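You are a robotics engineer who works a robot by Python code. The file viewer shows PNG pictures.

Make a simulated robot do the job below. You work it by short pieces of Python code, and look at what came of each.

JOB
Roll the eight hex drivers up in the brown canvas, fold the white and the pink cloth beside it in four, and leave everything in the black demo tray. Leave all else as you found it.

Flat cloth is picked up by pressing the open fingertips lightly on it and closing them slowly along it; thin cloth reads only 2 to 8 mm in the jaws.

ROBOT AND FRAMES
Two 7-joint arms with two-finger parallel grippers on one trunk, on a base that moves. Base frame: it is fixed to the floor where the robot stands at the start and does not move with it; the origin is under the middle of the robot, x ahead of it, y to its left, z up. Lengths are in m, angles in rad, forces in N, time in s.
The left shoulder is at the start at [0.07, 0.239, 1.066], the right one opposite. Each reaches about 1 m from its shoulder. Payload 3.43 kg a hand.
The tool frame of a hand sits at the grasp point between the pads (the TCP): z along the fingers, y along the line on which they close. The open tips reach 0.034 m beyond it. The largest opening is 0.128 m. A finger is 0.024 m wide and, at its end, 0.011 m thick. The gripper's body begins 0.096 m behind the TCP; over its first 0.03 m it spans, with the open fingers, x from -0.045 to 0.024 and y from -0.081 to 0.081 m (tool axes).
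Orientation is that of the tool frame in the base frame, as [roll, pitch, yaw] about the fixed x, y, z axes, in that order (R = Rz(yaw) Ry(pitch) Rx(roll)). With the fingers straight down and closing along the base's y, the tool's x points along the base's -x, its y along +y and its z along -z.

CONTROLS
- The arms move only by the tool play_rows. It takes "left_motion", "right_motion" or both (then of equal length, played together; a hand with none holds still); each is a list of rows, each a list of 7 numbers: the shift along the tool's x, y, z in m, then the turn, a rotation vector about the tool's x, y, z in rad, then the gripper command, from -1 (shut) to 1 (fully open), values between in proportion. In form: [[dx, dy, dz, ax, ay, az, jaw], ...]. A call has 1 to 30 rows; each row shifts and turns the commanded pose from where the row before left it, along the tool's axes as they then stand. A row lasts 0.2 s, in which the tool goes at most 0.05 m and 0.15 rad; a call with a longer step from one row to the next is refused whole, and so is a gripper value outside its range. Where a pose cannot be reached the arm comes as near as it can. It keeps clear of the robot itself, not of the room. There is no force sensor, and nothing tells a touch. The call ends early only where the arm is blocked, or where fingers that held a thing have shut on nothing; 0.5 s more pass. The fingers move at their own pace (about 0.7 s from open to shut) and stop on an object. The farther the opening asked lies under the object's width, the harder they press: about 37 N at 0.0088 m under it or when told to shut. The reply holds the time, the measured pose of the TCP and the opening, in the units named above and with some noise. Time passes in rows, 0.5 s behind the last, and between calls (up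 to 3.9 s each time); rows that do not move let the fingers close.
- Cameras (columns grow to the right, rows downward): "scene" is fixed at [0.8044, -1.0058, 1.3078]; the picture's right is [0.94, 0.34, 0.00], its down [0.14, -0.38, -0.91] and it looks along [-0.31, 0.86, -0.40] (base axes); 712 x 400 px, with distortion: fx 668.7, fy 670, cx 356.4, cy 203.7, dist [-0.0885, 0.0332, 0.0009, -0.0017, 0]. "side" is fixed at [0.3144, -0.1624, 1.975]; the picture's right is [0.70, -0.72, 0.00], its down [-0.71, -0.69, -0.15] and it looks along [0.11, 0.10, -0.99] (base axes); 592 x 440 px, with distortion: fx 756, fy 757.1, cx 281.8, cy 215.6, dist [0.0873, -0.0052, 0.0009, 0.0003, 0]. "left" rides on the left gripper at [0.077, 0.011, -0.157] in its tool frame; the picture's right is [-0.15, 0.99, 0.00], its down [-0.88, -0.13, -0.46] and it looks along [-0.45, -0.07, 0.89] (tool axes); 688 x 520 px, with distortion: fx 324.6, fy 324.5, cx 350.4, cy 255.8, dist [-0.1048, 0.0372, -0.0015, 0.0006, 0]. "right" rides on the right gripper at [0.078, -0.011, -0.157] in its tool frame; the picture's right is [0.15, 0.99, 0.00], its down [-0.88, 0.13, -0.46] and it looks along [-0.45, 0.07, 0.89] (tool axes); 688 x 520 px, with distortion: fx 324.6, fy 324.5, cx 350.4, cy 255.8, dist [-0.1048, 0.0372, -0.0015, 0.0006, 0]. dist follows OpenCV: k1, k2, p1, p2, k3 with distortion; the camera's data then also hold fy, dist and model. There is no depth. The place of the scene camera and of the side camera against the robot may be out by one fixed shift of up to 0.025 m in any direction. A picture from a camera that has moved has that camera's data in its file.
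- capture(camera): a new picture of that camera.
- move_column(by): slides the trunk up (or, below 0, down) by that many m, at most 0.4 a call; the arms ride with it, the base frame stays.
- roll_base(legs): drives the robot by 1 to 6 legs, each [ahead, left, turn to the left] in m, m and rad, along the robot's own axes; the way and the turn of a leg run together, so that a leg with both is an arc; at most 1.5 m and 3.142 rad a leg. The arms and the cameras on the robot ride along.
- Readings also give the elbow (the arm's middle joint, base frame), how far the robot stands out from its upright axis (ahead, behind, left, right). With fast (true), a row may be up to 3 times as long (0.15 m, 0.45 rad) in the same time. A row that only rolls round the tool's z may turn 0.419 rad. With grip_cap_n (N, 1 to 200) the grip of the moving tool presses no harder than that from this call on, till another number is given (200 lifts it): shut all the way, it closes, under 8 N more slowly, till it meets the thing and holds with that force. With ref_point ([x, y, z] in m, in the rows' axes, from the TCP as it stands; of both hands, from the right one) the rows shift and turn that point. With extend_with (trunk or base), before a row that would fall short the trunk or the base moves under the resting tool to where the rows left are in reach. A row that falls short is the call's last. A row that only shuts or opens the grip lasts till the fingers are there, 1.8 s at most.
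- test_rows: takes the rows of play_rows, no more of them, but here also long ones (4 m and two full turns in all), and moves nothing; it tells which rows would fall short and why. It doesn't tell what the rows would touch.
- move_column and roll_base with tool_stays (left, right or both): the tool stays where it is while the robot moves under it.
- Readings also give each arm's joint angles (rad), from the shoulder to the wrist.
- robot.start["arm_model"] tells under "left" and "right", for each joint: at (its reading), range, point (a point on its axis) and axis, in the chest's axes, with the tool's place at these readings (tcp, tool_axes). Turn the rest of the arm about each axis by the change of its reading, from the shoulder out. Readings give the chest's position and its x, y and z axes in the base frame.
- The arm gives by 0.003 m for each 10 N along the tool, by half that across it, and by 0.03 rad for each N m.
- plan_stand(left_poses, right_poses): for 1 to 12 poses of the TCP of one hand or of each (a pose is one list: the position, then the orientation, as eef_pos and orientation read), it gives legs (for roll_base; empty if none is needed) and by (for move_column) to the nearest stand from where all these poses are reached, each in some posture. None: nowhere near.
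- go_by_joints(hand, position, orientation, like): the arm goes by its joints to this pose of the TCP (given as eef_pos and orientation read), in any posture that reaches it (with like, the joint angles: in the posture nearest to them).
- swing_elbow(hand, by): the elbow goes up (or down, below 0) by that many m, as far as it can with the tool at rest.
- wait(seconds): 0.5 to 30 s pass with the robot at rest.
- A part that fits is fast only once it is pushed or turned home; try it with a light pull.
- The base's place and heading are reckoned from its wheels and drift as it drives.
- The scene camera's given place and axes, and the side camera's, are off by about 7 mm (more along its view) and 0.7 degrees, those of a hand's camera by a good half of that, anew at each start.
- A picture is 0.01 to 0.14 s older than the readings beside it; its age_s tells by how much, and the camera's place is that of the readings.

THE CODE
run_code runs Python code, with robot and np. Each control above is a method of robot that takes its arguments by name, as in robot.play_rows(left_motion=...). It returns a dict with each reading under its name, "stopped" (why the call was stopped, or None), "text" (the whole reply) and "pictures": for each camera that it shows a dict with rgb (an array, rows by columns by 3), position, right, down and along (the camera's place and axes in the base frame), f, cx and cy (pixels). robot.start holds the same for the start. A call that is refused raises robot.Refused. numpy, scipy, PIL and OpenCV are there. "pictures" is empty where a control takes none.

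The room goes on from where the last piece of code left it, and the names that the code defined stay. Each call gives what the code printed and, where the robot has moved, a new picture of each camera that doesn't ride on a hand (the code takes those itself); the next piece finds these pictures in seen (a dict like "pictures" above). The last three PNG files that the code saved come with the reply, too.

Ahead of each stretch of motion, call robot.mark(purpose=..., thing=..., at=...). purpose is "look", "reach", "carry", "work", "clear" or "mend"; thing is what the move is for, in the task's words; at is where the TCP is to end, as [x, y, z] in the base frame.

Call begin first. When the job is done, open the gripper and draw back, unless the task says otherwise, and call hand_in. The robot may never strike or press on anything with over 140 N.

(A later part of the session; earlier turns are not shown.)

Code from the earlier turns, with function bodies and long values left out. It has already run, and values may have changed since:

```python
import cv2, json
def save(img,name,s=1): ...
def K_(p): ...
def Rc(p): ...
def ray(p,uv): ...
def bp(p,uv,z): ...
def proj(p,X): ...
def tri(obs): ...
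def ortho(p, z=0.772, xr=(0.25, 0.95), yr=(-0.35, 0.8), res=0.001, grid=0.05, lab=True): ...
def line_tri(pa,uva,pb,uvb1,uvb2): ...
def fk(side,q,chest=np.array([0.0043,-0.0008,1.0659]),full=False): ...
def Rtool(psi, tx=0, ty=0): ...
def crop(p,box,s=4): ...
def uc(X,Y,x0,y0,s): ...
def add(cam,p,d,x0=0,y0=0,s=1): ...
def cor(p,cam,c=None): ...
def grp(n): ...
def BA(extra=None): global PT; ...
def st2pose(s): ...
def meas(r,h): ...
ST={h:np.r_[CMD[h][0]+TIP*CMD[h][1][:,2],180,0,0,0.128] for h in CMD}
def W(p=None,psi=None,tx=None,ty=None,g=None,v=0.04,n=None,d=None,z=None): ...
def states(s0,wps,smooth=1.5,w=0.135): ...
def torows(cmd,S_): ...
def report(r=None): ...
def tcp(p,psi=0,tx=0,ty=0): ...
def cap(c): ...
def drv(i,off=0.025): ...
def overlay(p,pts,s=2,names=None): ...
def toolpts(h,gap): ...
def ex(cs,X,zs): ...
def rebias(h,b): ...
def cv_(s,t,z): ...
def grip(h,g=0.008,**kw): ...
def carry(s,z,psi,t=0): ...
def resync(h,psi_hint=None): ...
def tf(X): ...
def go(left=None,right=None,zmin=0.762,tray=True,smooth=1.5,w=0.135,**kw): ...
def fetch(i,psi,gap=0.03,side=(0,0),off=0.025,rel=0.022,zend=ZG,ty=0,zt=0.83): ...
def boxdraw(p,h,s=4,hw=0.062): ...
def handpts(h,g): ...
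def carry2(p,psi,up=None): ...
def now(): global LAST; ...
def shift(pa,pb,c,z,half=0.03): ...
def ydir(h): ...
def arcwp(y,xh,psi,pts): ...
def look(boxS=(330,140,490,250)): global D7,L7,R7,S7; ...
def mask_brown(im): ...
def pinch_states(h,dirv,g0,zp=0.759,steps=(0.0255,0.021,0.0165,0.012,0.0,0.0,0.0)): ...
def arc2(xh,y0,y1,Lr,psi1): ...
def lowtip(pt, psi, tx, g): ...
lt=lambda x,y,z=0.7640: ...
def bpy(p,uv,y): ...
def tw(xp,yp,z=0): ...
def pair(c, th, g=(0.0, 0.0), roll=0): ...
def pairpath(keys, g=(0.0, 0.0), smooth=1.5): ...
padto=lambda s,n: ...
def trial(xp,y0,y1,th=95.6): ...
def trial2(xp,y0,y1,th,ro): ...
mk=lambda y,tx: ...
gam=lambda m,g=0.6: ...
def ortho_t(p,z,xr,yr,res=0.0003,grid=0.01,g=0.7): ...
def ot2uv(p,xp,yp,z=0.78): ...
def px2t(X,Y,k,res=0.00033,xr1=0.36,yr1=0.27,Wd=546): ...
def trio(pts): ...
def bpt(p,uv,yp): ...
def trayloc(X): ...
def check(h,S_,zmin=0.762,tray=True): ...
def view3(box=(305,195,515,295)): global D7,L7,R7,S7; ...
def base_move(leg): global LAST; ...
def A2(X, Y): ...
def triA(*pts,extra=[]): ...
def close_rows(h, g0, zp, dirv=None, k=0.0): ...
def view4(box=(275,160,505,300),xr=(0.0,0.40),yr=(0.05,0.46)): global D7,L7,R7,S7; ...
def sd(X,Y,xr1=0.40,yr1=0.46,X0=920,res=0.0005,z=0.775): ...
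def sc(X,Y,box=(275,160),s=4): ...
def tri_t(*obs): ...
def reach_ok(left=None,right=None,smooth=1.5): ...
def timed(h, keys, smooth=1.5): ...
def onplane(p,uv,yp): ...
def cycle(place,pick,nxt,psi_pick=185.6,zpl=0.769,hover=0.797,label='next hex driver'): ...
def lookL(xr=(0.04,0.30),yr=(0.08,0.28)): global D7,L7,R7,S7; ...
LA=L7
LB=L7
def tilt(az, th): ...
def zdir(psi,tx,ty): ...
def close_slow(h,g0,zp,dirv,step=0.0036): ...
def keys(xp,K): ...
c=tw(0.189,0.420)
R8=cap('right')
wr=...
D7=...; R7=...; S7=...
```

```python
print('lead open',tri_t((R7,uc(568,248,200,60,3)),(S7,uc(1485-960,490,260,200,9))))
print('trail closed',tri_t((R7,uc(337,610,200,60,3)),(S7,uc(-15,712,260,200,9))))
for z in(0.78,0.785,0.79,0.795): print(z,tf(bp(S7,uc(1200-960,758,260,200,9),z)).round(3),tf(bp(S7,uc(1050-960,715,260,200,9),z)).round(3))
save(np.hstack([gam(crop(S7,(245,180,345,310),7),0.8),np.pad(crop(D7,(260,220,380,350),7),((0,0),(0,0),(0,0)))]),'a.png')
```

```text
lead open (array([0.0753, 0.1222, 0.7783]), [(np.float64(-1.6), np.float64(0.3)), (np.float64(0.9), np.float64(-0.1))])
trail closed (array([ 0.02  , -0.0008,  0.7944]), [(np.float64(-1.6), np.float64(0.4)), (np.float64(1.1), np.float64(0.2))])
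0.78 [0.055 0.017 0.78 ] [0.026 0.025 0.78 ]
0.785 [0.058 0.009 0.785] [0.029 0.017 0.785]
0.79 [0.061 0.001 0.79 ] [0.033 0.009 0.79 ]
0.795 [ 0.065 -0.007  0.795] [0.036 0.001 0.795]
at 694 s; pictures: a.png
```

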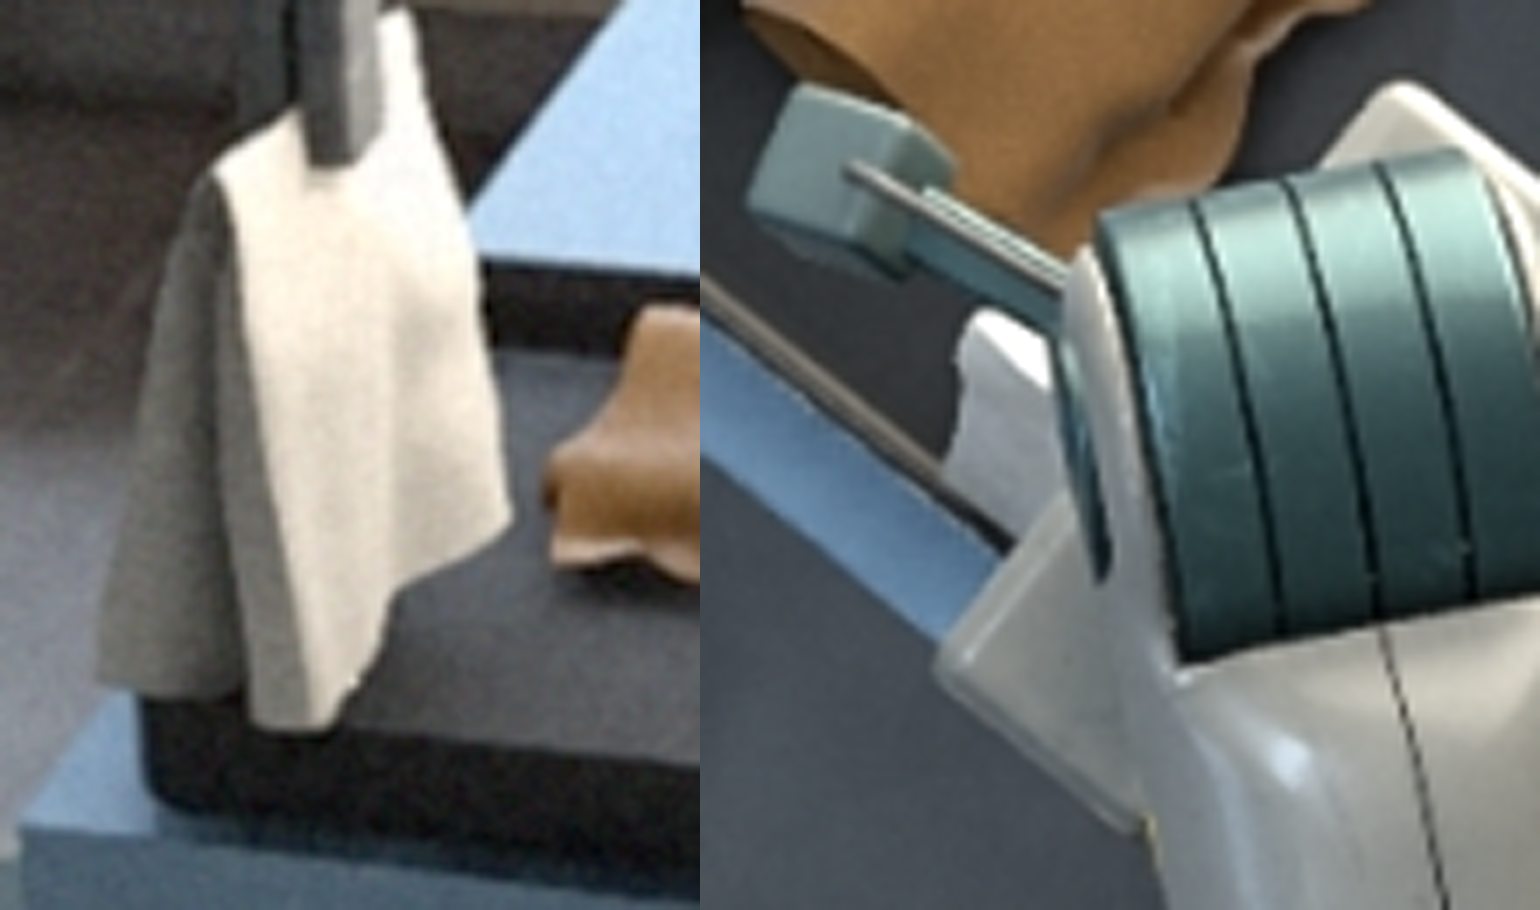

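```python
K=[(W(p=tw(0.066,0.078,0.895),tx=7),2.5),(W(p=tw(0.072,0.077,0.872),tx=6.5),2),(W(p=tw(0.102,0.0765,0.858),tx=5,ty=8,psi=93.6),3),(W(p=tw(0.14,0.076,0.822),tx=2.5,ty=20,psi=91),3)]
s=timed('right',K)
if reach_ok(right=s):
    go(right=s)
    R7=cap('right');S7=cap('scene');D7=cap('side')
    save(np.hstack([gam(crop(R7,(170,40,490,340),3),1.0),gam(crop(S7,(255,195,385,308),8),0.8)[:900]]),'a.png')
```

```text
12 rows
left tip [0.5727 0.4243 0.8712] err mm [ 0.5 -1.8  1.2] rot mrad [ 4. -2.  2.] gap 0.03 q [1.649, 0.679, -1.485, 1.606, 1.63, -1.702, -0.819]
right tip [ 0.4994 -0.1688  0.8218] err mm [-0.4 -0.7 -0.1] rot mrad [-2. -5.  5.] gap 0.002 q [1.676, 0.864, -1.705, 1.513, -1.26, 1.765, -0.923]
t 696.8 chest [-0.0729, 0.1833, 1.0666] stopped None
at 697 s; pictures: scene, side, a.png
```

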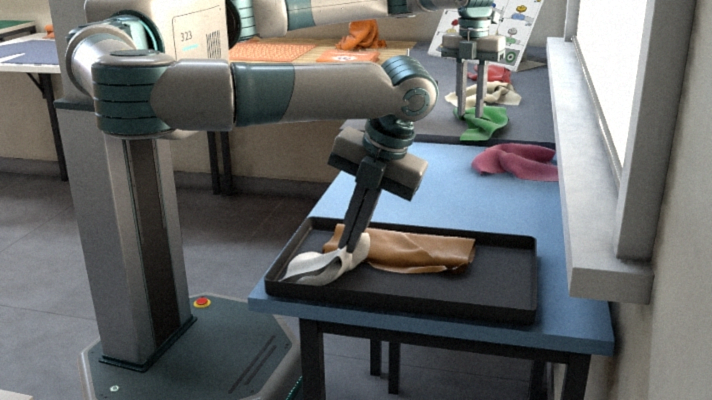

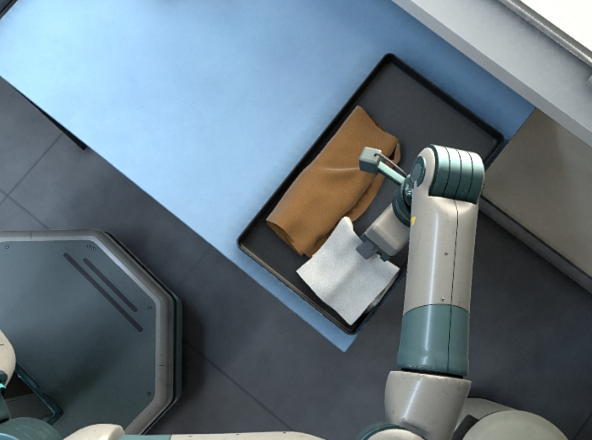

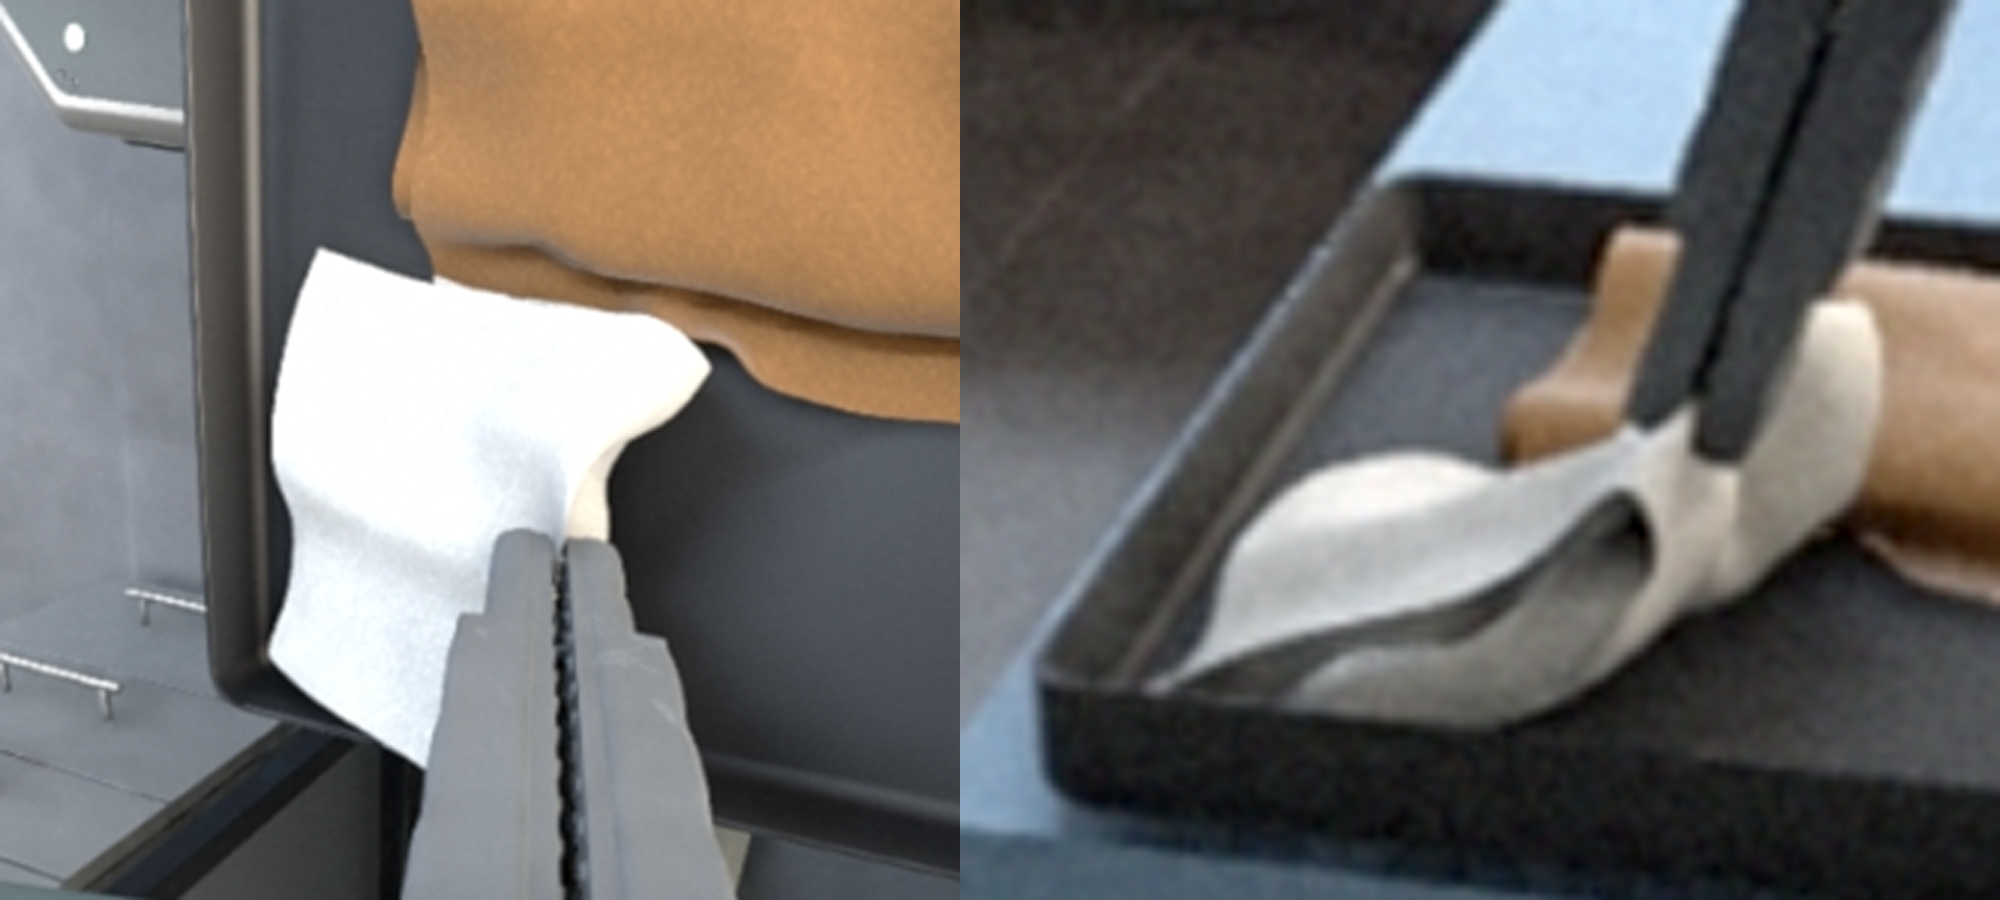

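```python
K=[(W(p=tw(0.165,0.078,0.797),tx=1,ty=30,psi=90),2.5),(W(p=tw(0.182,0.079,0.779),tx=0,ty=38,psi=89),2.5)]
s=timed('right',K)
if reach_ok(right=s):
    go(right=s)
    R7=cap('right');S7=cap('scene');D7=cap('side')
    save(np.hstack([gam(crop(R7,(170,40,490,340),3),1.0),gam(crop(S7,(265,205,395,318),8),0.8)[:900]]),'a.png')
    save(ortho_t(D7,0.772,(0.0,0.26),(-0.01,0.25),res=0.0004,grid=0.02,g=1.0),'b.png')
```

```text
7 rows
left tip [0.5723 0.4248 0.8714] err mm [ 0.1 -1.3  1.4] rot mrad [ 4. -2.  2.] gap 0.03 q [1.658, 0.681, -1.496, 1.606, 1.637, -1.695, -0.82]
right tip [ 0.5412 -0.1609  0.7803] err mm [ 0.2 -0.1  1.1] rot mrad [1. 8. 2.] gap 0.002 q [1.618, 0.511, -1.974, 0.871, -1.075, 1.946, -1.218]
t 699.1 chest [-0.0732, 0.1838, 1.0667] stopped None
at 699 s; pictures: scene, side, a.png, b.png
```

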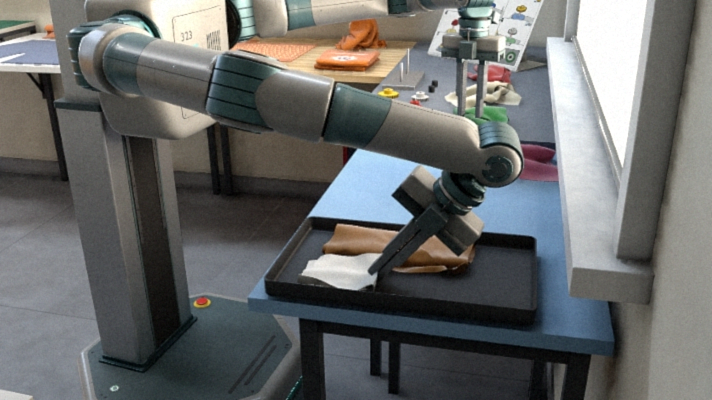

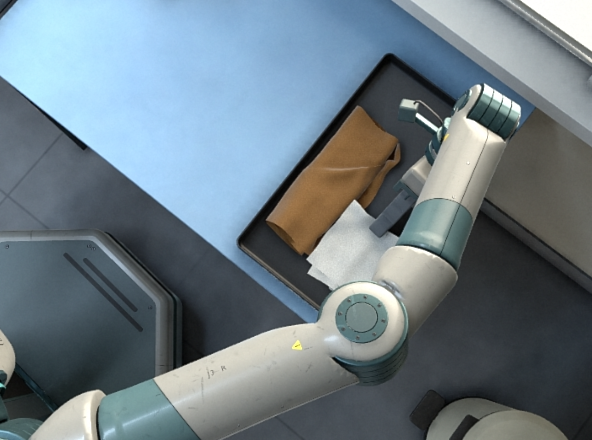

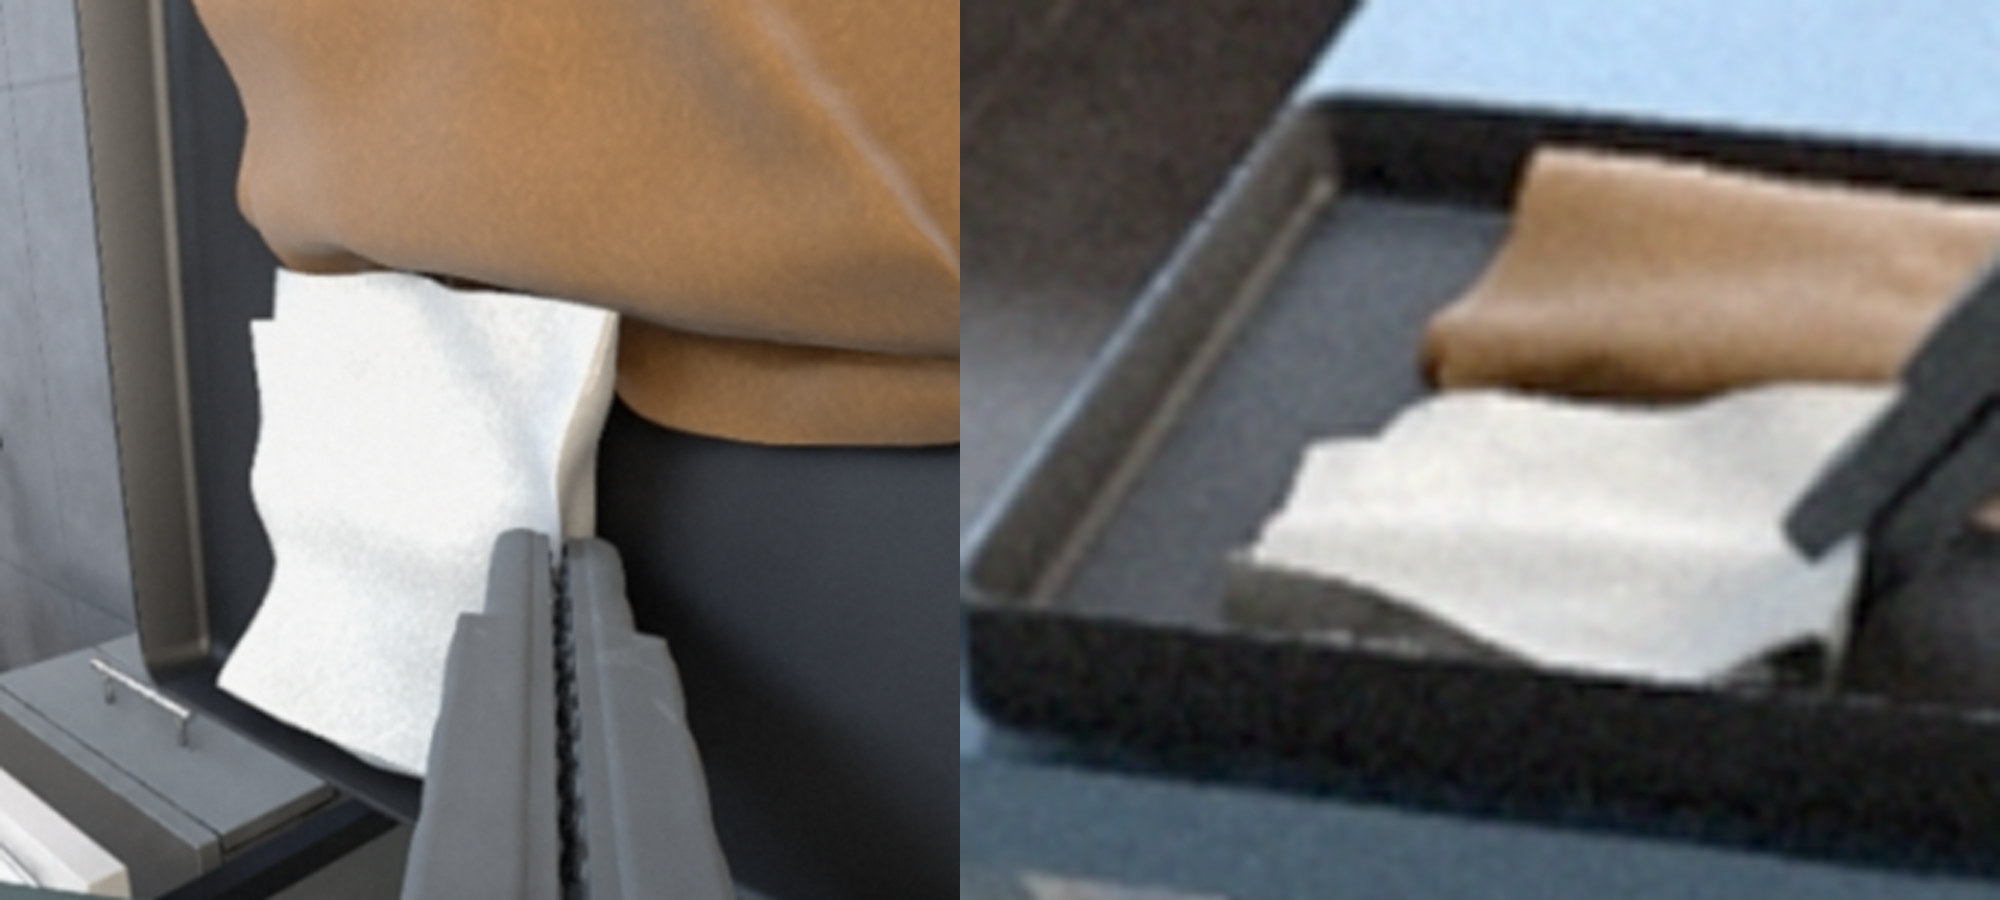

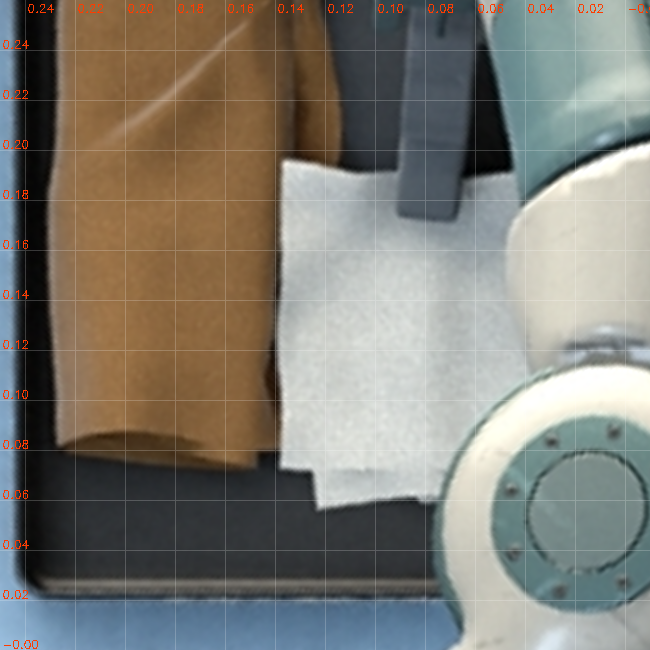

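```python
import inspect
R7=cap('right');L7=cap('left');S7=cap('side');D7=cap('scene')
save(np.hstack([gam(R7['rgb'],0.8),gam(L7['rgb'],0.8)]),'a.png',1.35)
save(S7['rgb'],'b.png',2); save(D7['rgb'],'c.png',2)
report()
```

```text
left tip [0.5723 0.4248 0.8714] err mm [ 0.1 -1.3  1.4] rot mrad [ 4. -2.  2.] gap 0.03 q [1.658, 0.681, -1.496, 1.606, 1.637, -1.695, -0.82]
right tip [ 0.5412 -0.1609  0.7803] err mm [ 0.2 -0.1  1.1] rot mrad [1. 8. 2.] gap 0.002 q [1.618, 0.511, -1.974, 0.871, -1.075, 1.946, -1.218]
t 699.1 chest [-0.0732, 0.1838, 1.0667] stopped None
at 699 s; pictures: a.png, b.png, c.png
```

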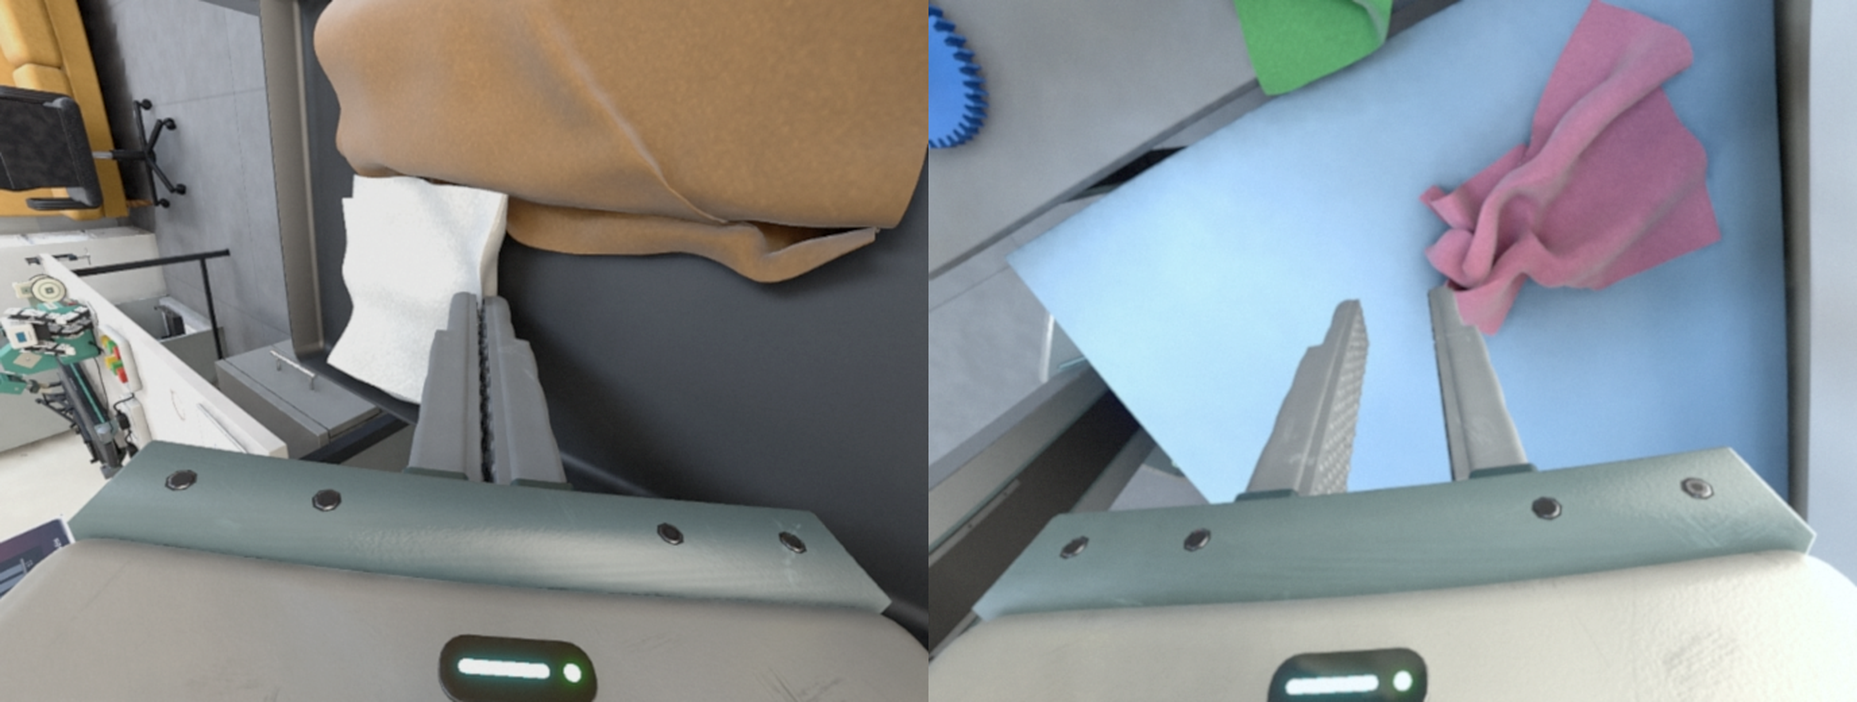

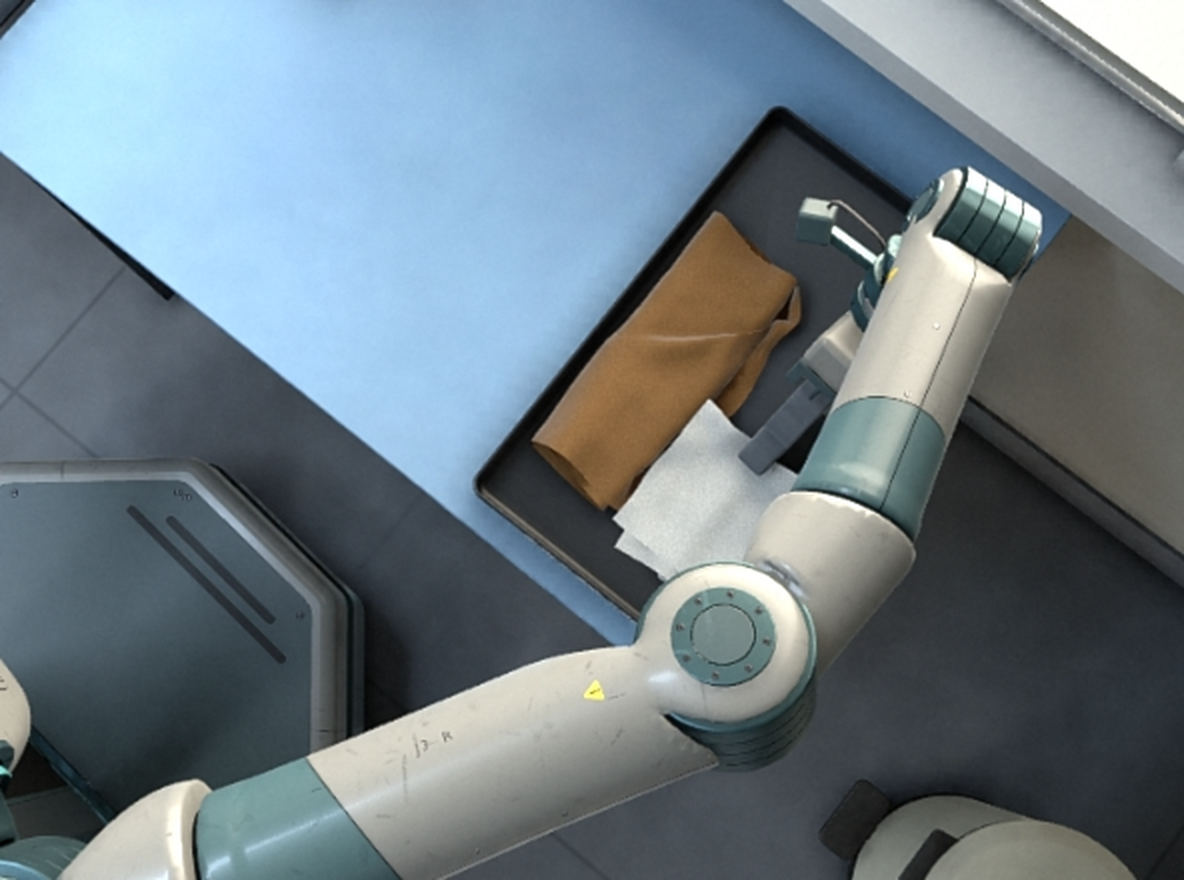

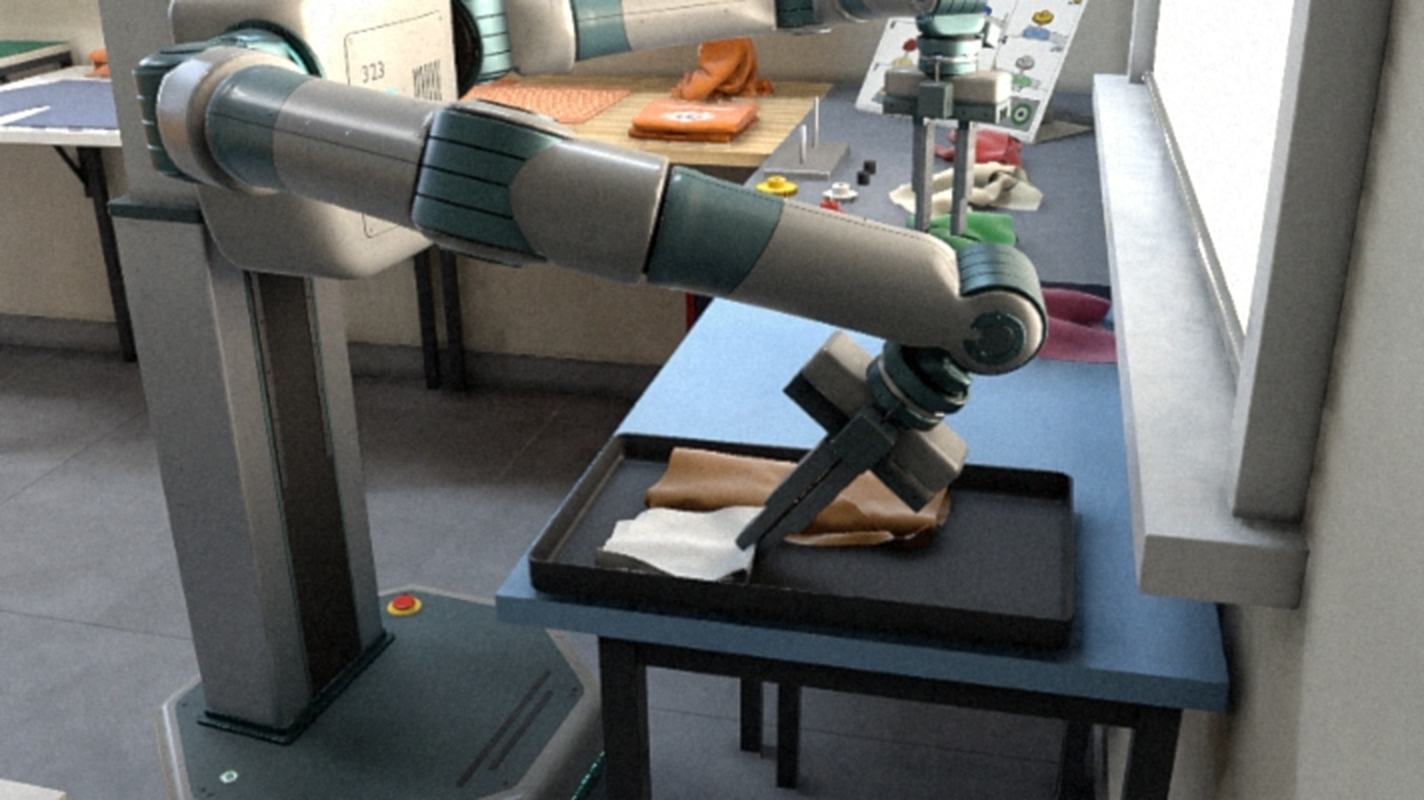

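```python
wr=[W(p=tw(0.183,0.079,0.781),g=0.018,n=2),W(n=1),W(p=tw(0.21,0.079,0.790),ty=33,g=0.02,n=3),W(p=tw(0.225,0.10,0.87),ty=15,psi=95,g=0.03,v=0.035)]
S_=states(ST['right'],wr); print(check('right',S_)); print(reach_ok(right=wr))
robot.mark(purpose='clear',thing='white cloth',at=tcp(tw(0.225,0.10,0.87),95,0,15))
go(right=wr)
R7=cap('right');S7=cap('side');D7=cap('scene')
save(gam(R7['rgb'],0.8),'a.png',1.6)
save(np.hstack([crop(D7,(250,200,550,340),4)]),'b.png')
save(crop(S7,(220,30,560,380),3),'c.png')
```

```text
[]
True
10 rows
left tip [0.5726 0.4243 0.8711] err mm [ 0.5 -1.8  1.1] rot mrad [ 4. -1.  2.] gap 0.03 q [1.656, 0.679, -1.496, 1.606, 1.637, -1.695, -0.82]
right tip [ 0.5821 -0.1368  0.8696] err mm [ 0.  -1.2 -0.3] rot mrad [ 4. -2.  3.] gap 0.029 q [1.848, 0.654, -1.909, 1.251, -1.171, 1.7, -1.1]
t 701.8 chest [-0.0728, 0.1834, 1.0664] stopped None
at 702 s; pictures: scene, side, a.png, b.png, c.png
```

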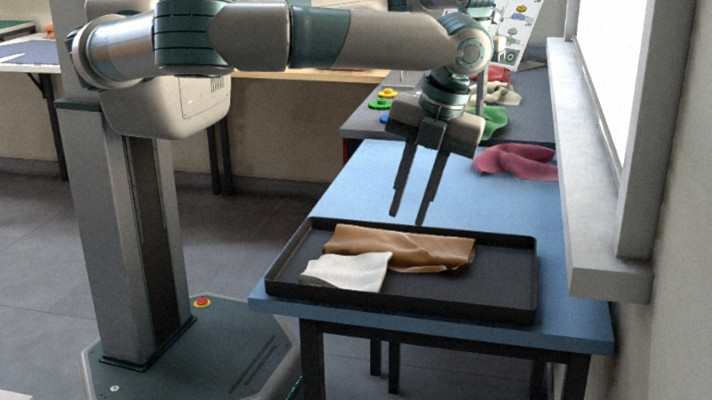

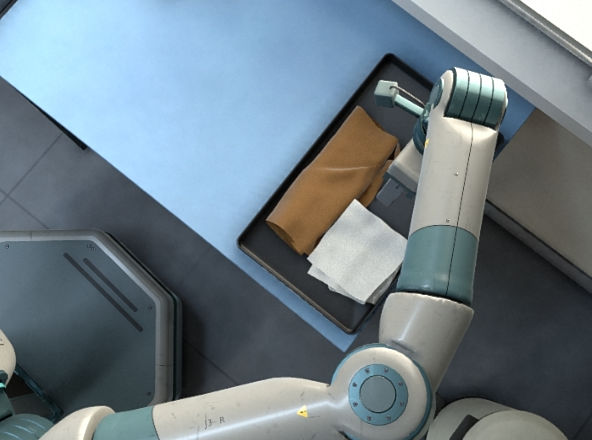

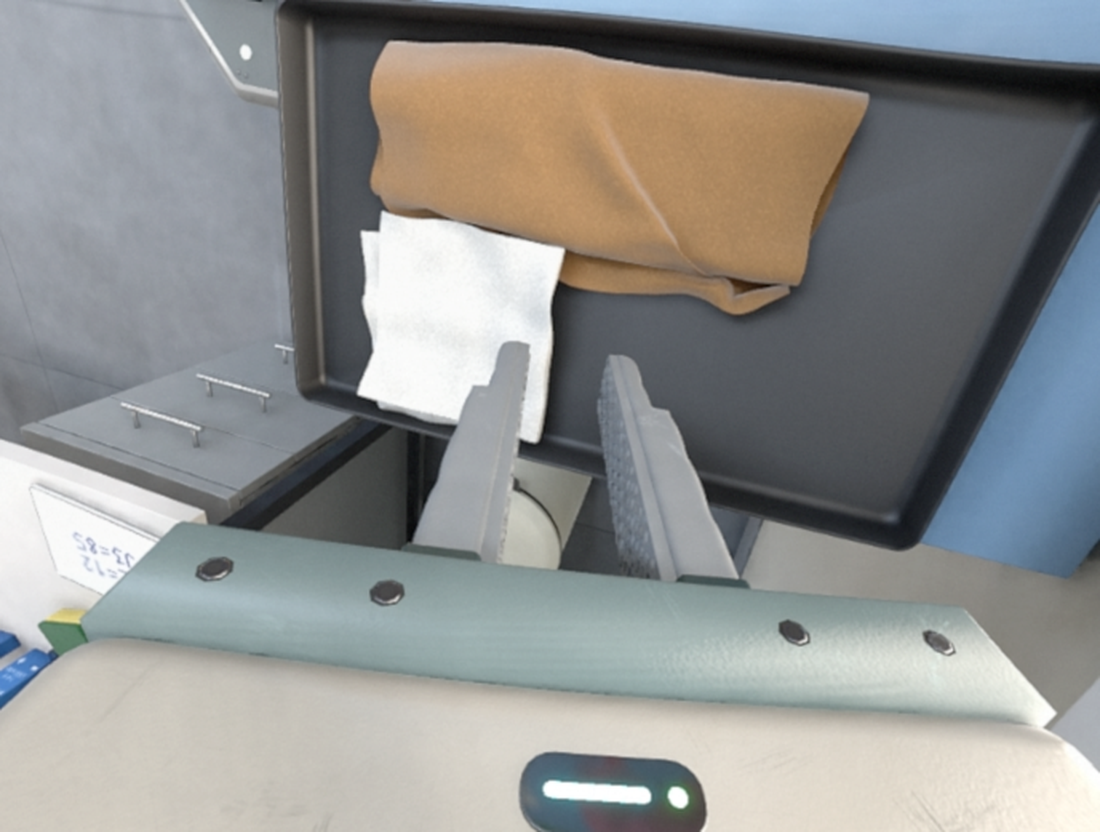

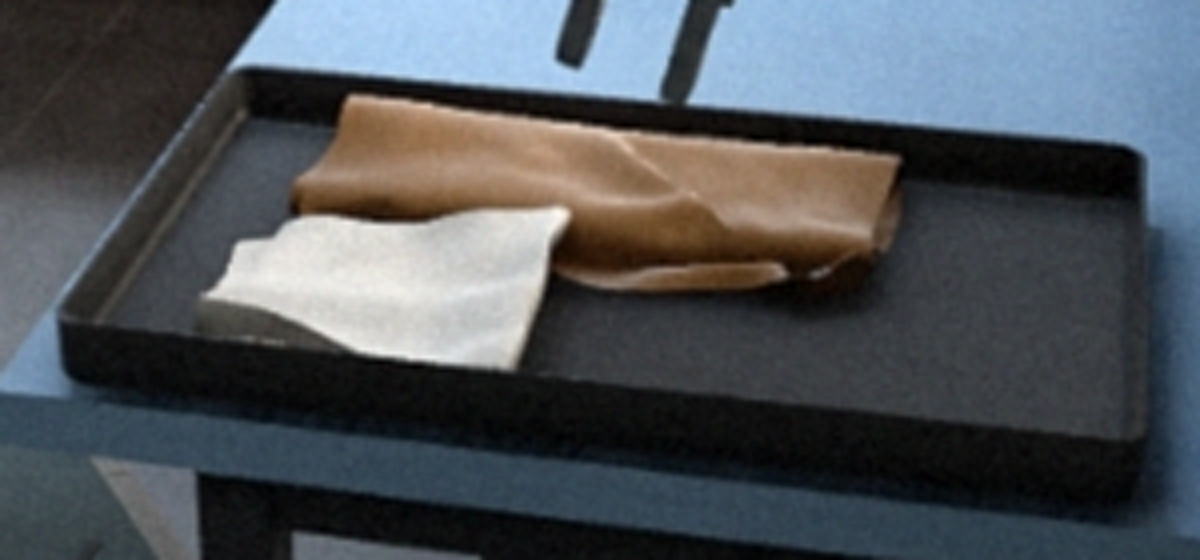

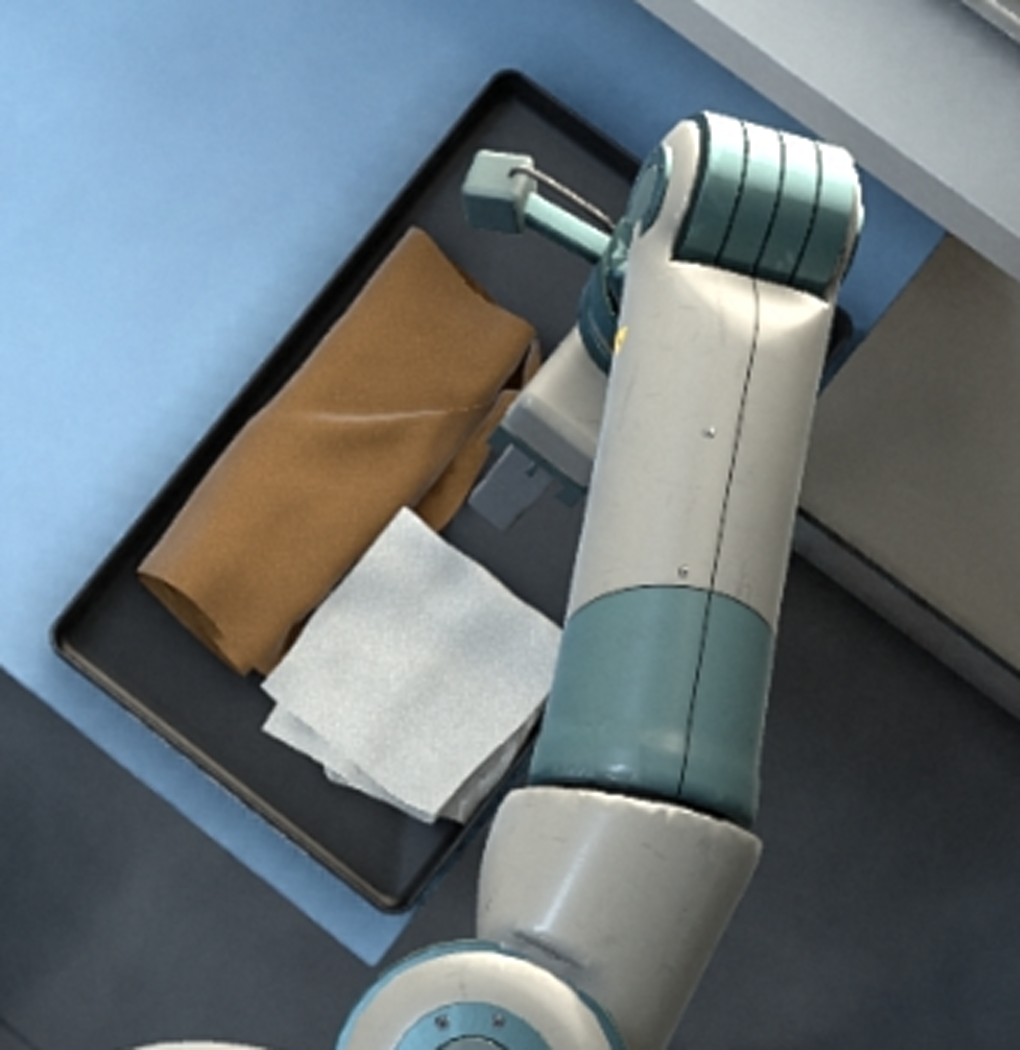

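```python
L7=cap('left')
save(gam(crop(L7,(340,0,620,270),4),0.9),'a.png')
ims=[cap('scene') for _ in range(8)]
D7=dict(ims[0]); D7['rgb']=np.mean([i['rgb'] for i in ims],0).astype(np.uint8)
save(gam(crop(D7,(455,125,575,195),10),0.7),'b.png')
save(np.hstack([LA['rgb'],LB['rgb']]),'c.png',1.35)
print(tf(LA['position']),tf(LB['position']),tf(L7['position']))
```

```text
[0.2129 0.6409 1.0833] [0.2259 0.796  1.0824] [0.3043 0.7305 1.058 ]
at 702 s; pictures: a.png, b.png, c.png
```

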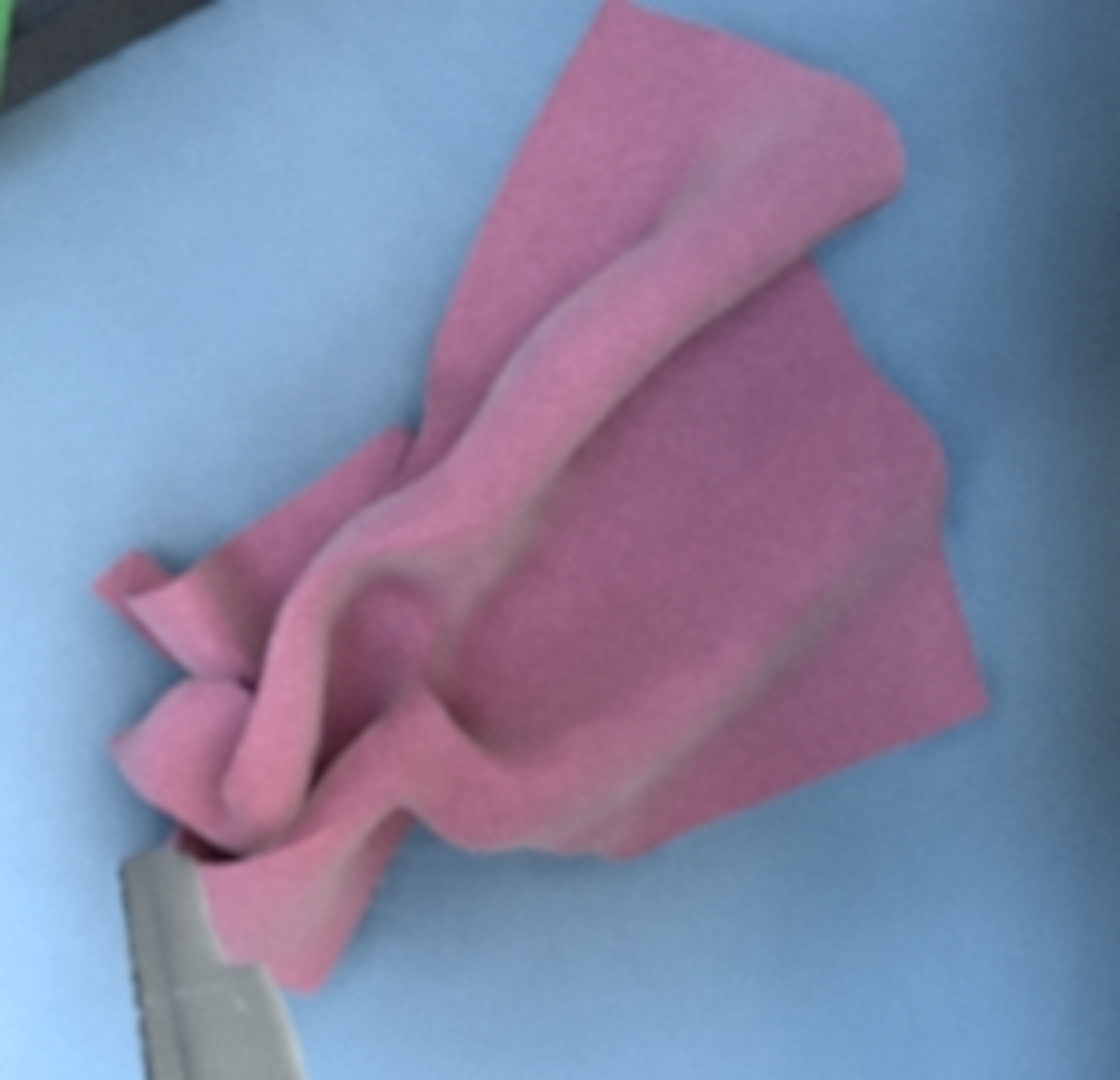

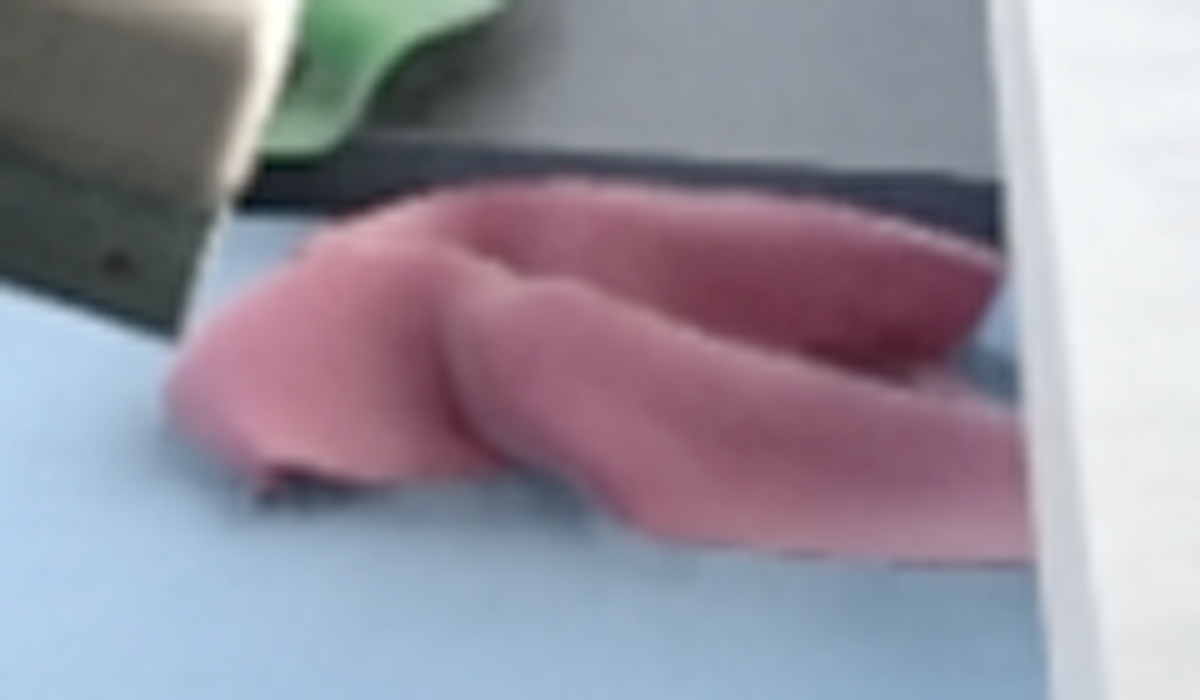

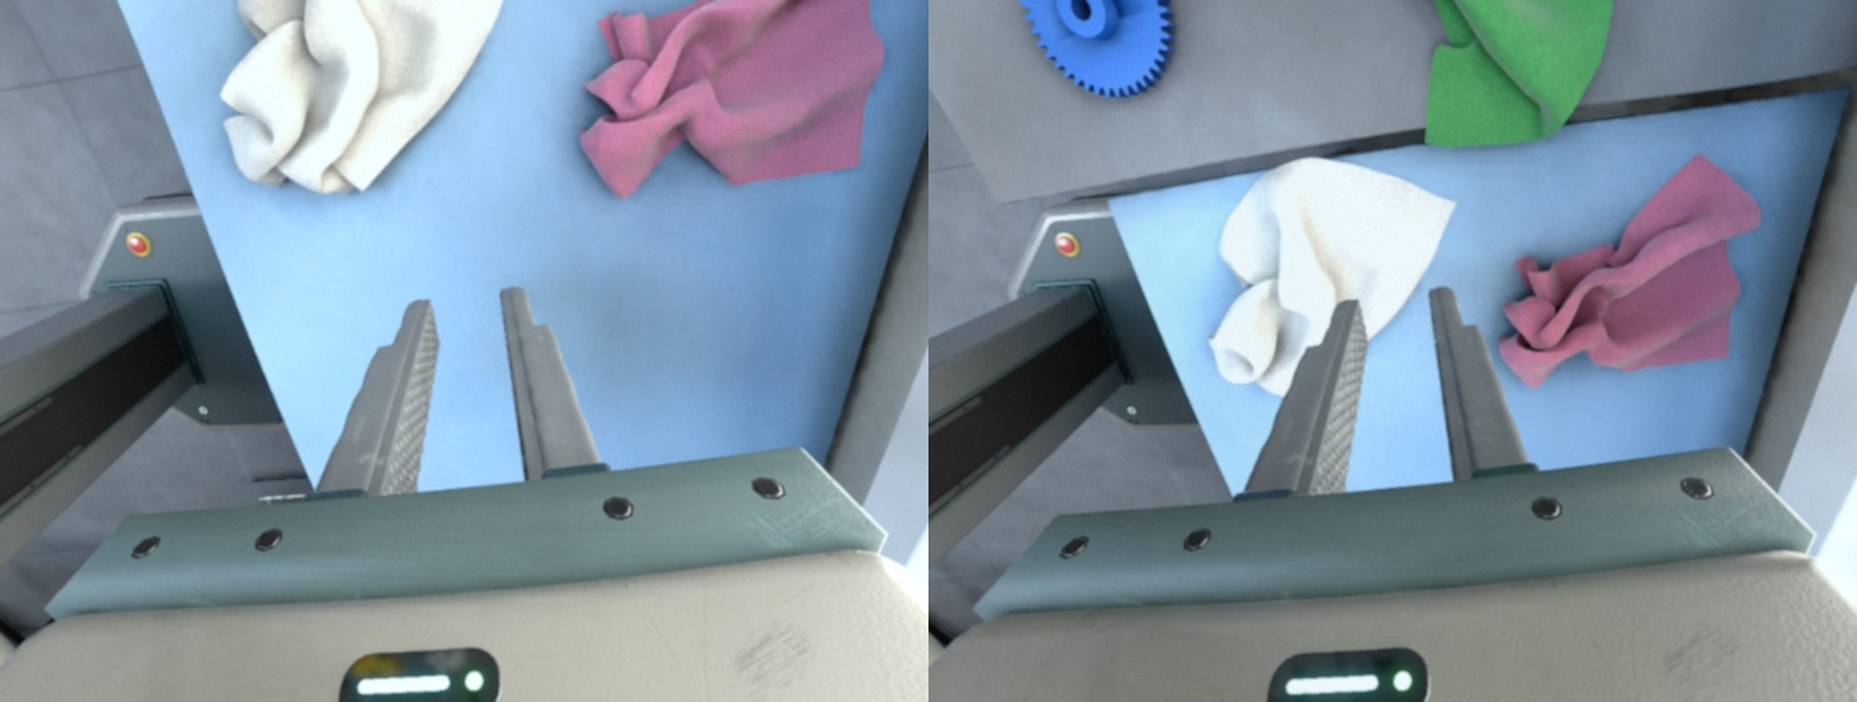

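```python
def sharp(im,s=3,a=1.0):
    b=cv2.GaussianBlur(im.astype(np.float32),(0,0),s); return np.clip(im+a*(im-b),0,255).astype(np.uint8)
ims=[cap('left') for _ in range(8)]
L7=dict(ims[0]); L7['rgb']=np.mean([i['rgb'] for i in ims],0).astype(np.uint8); LP0=L7
save(sharp(crop(LA,(415,0,575,160),7),8),'a.png')
save(sharp(crop(LB,(410,165,550,305),8),8),'b.png')
save(sharp(crop(L7,(350,90,510,260),7),8),'c.png')
```

```text
at 702 s; pictures: a.png, b.png, c.png
```

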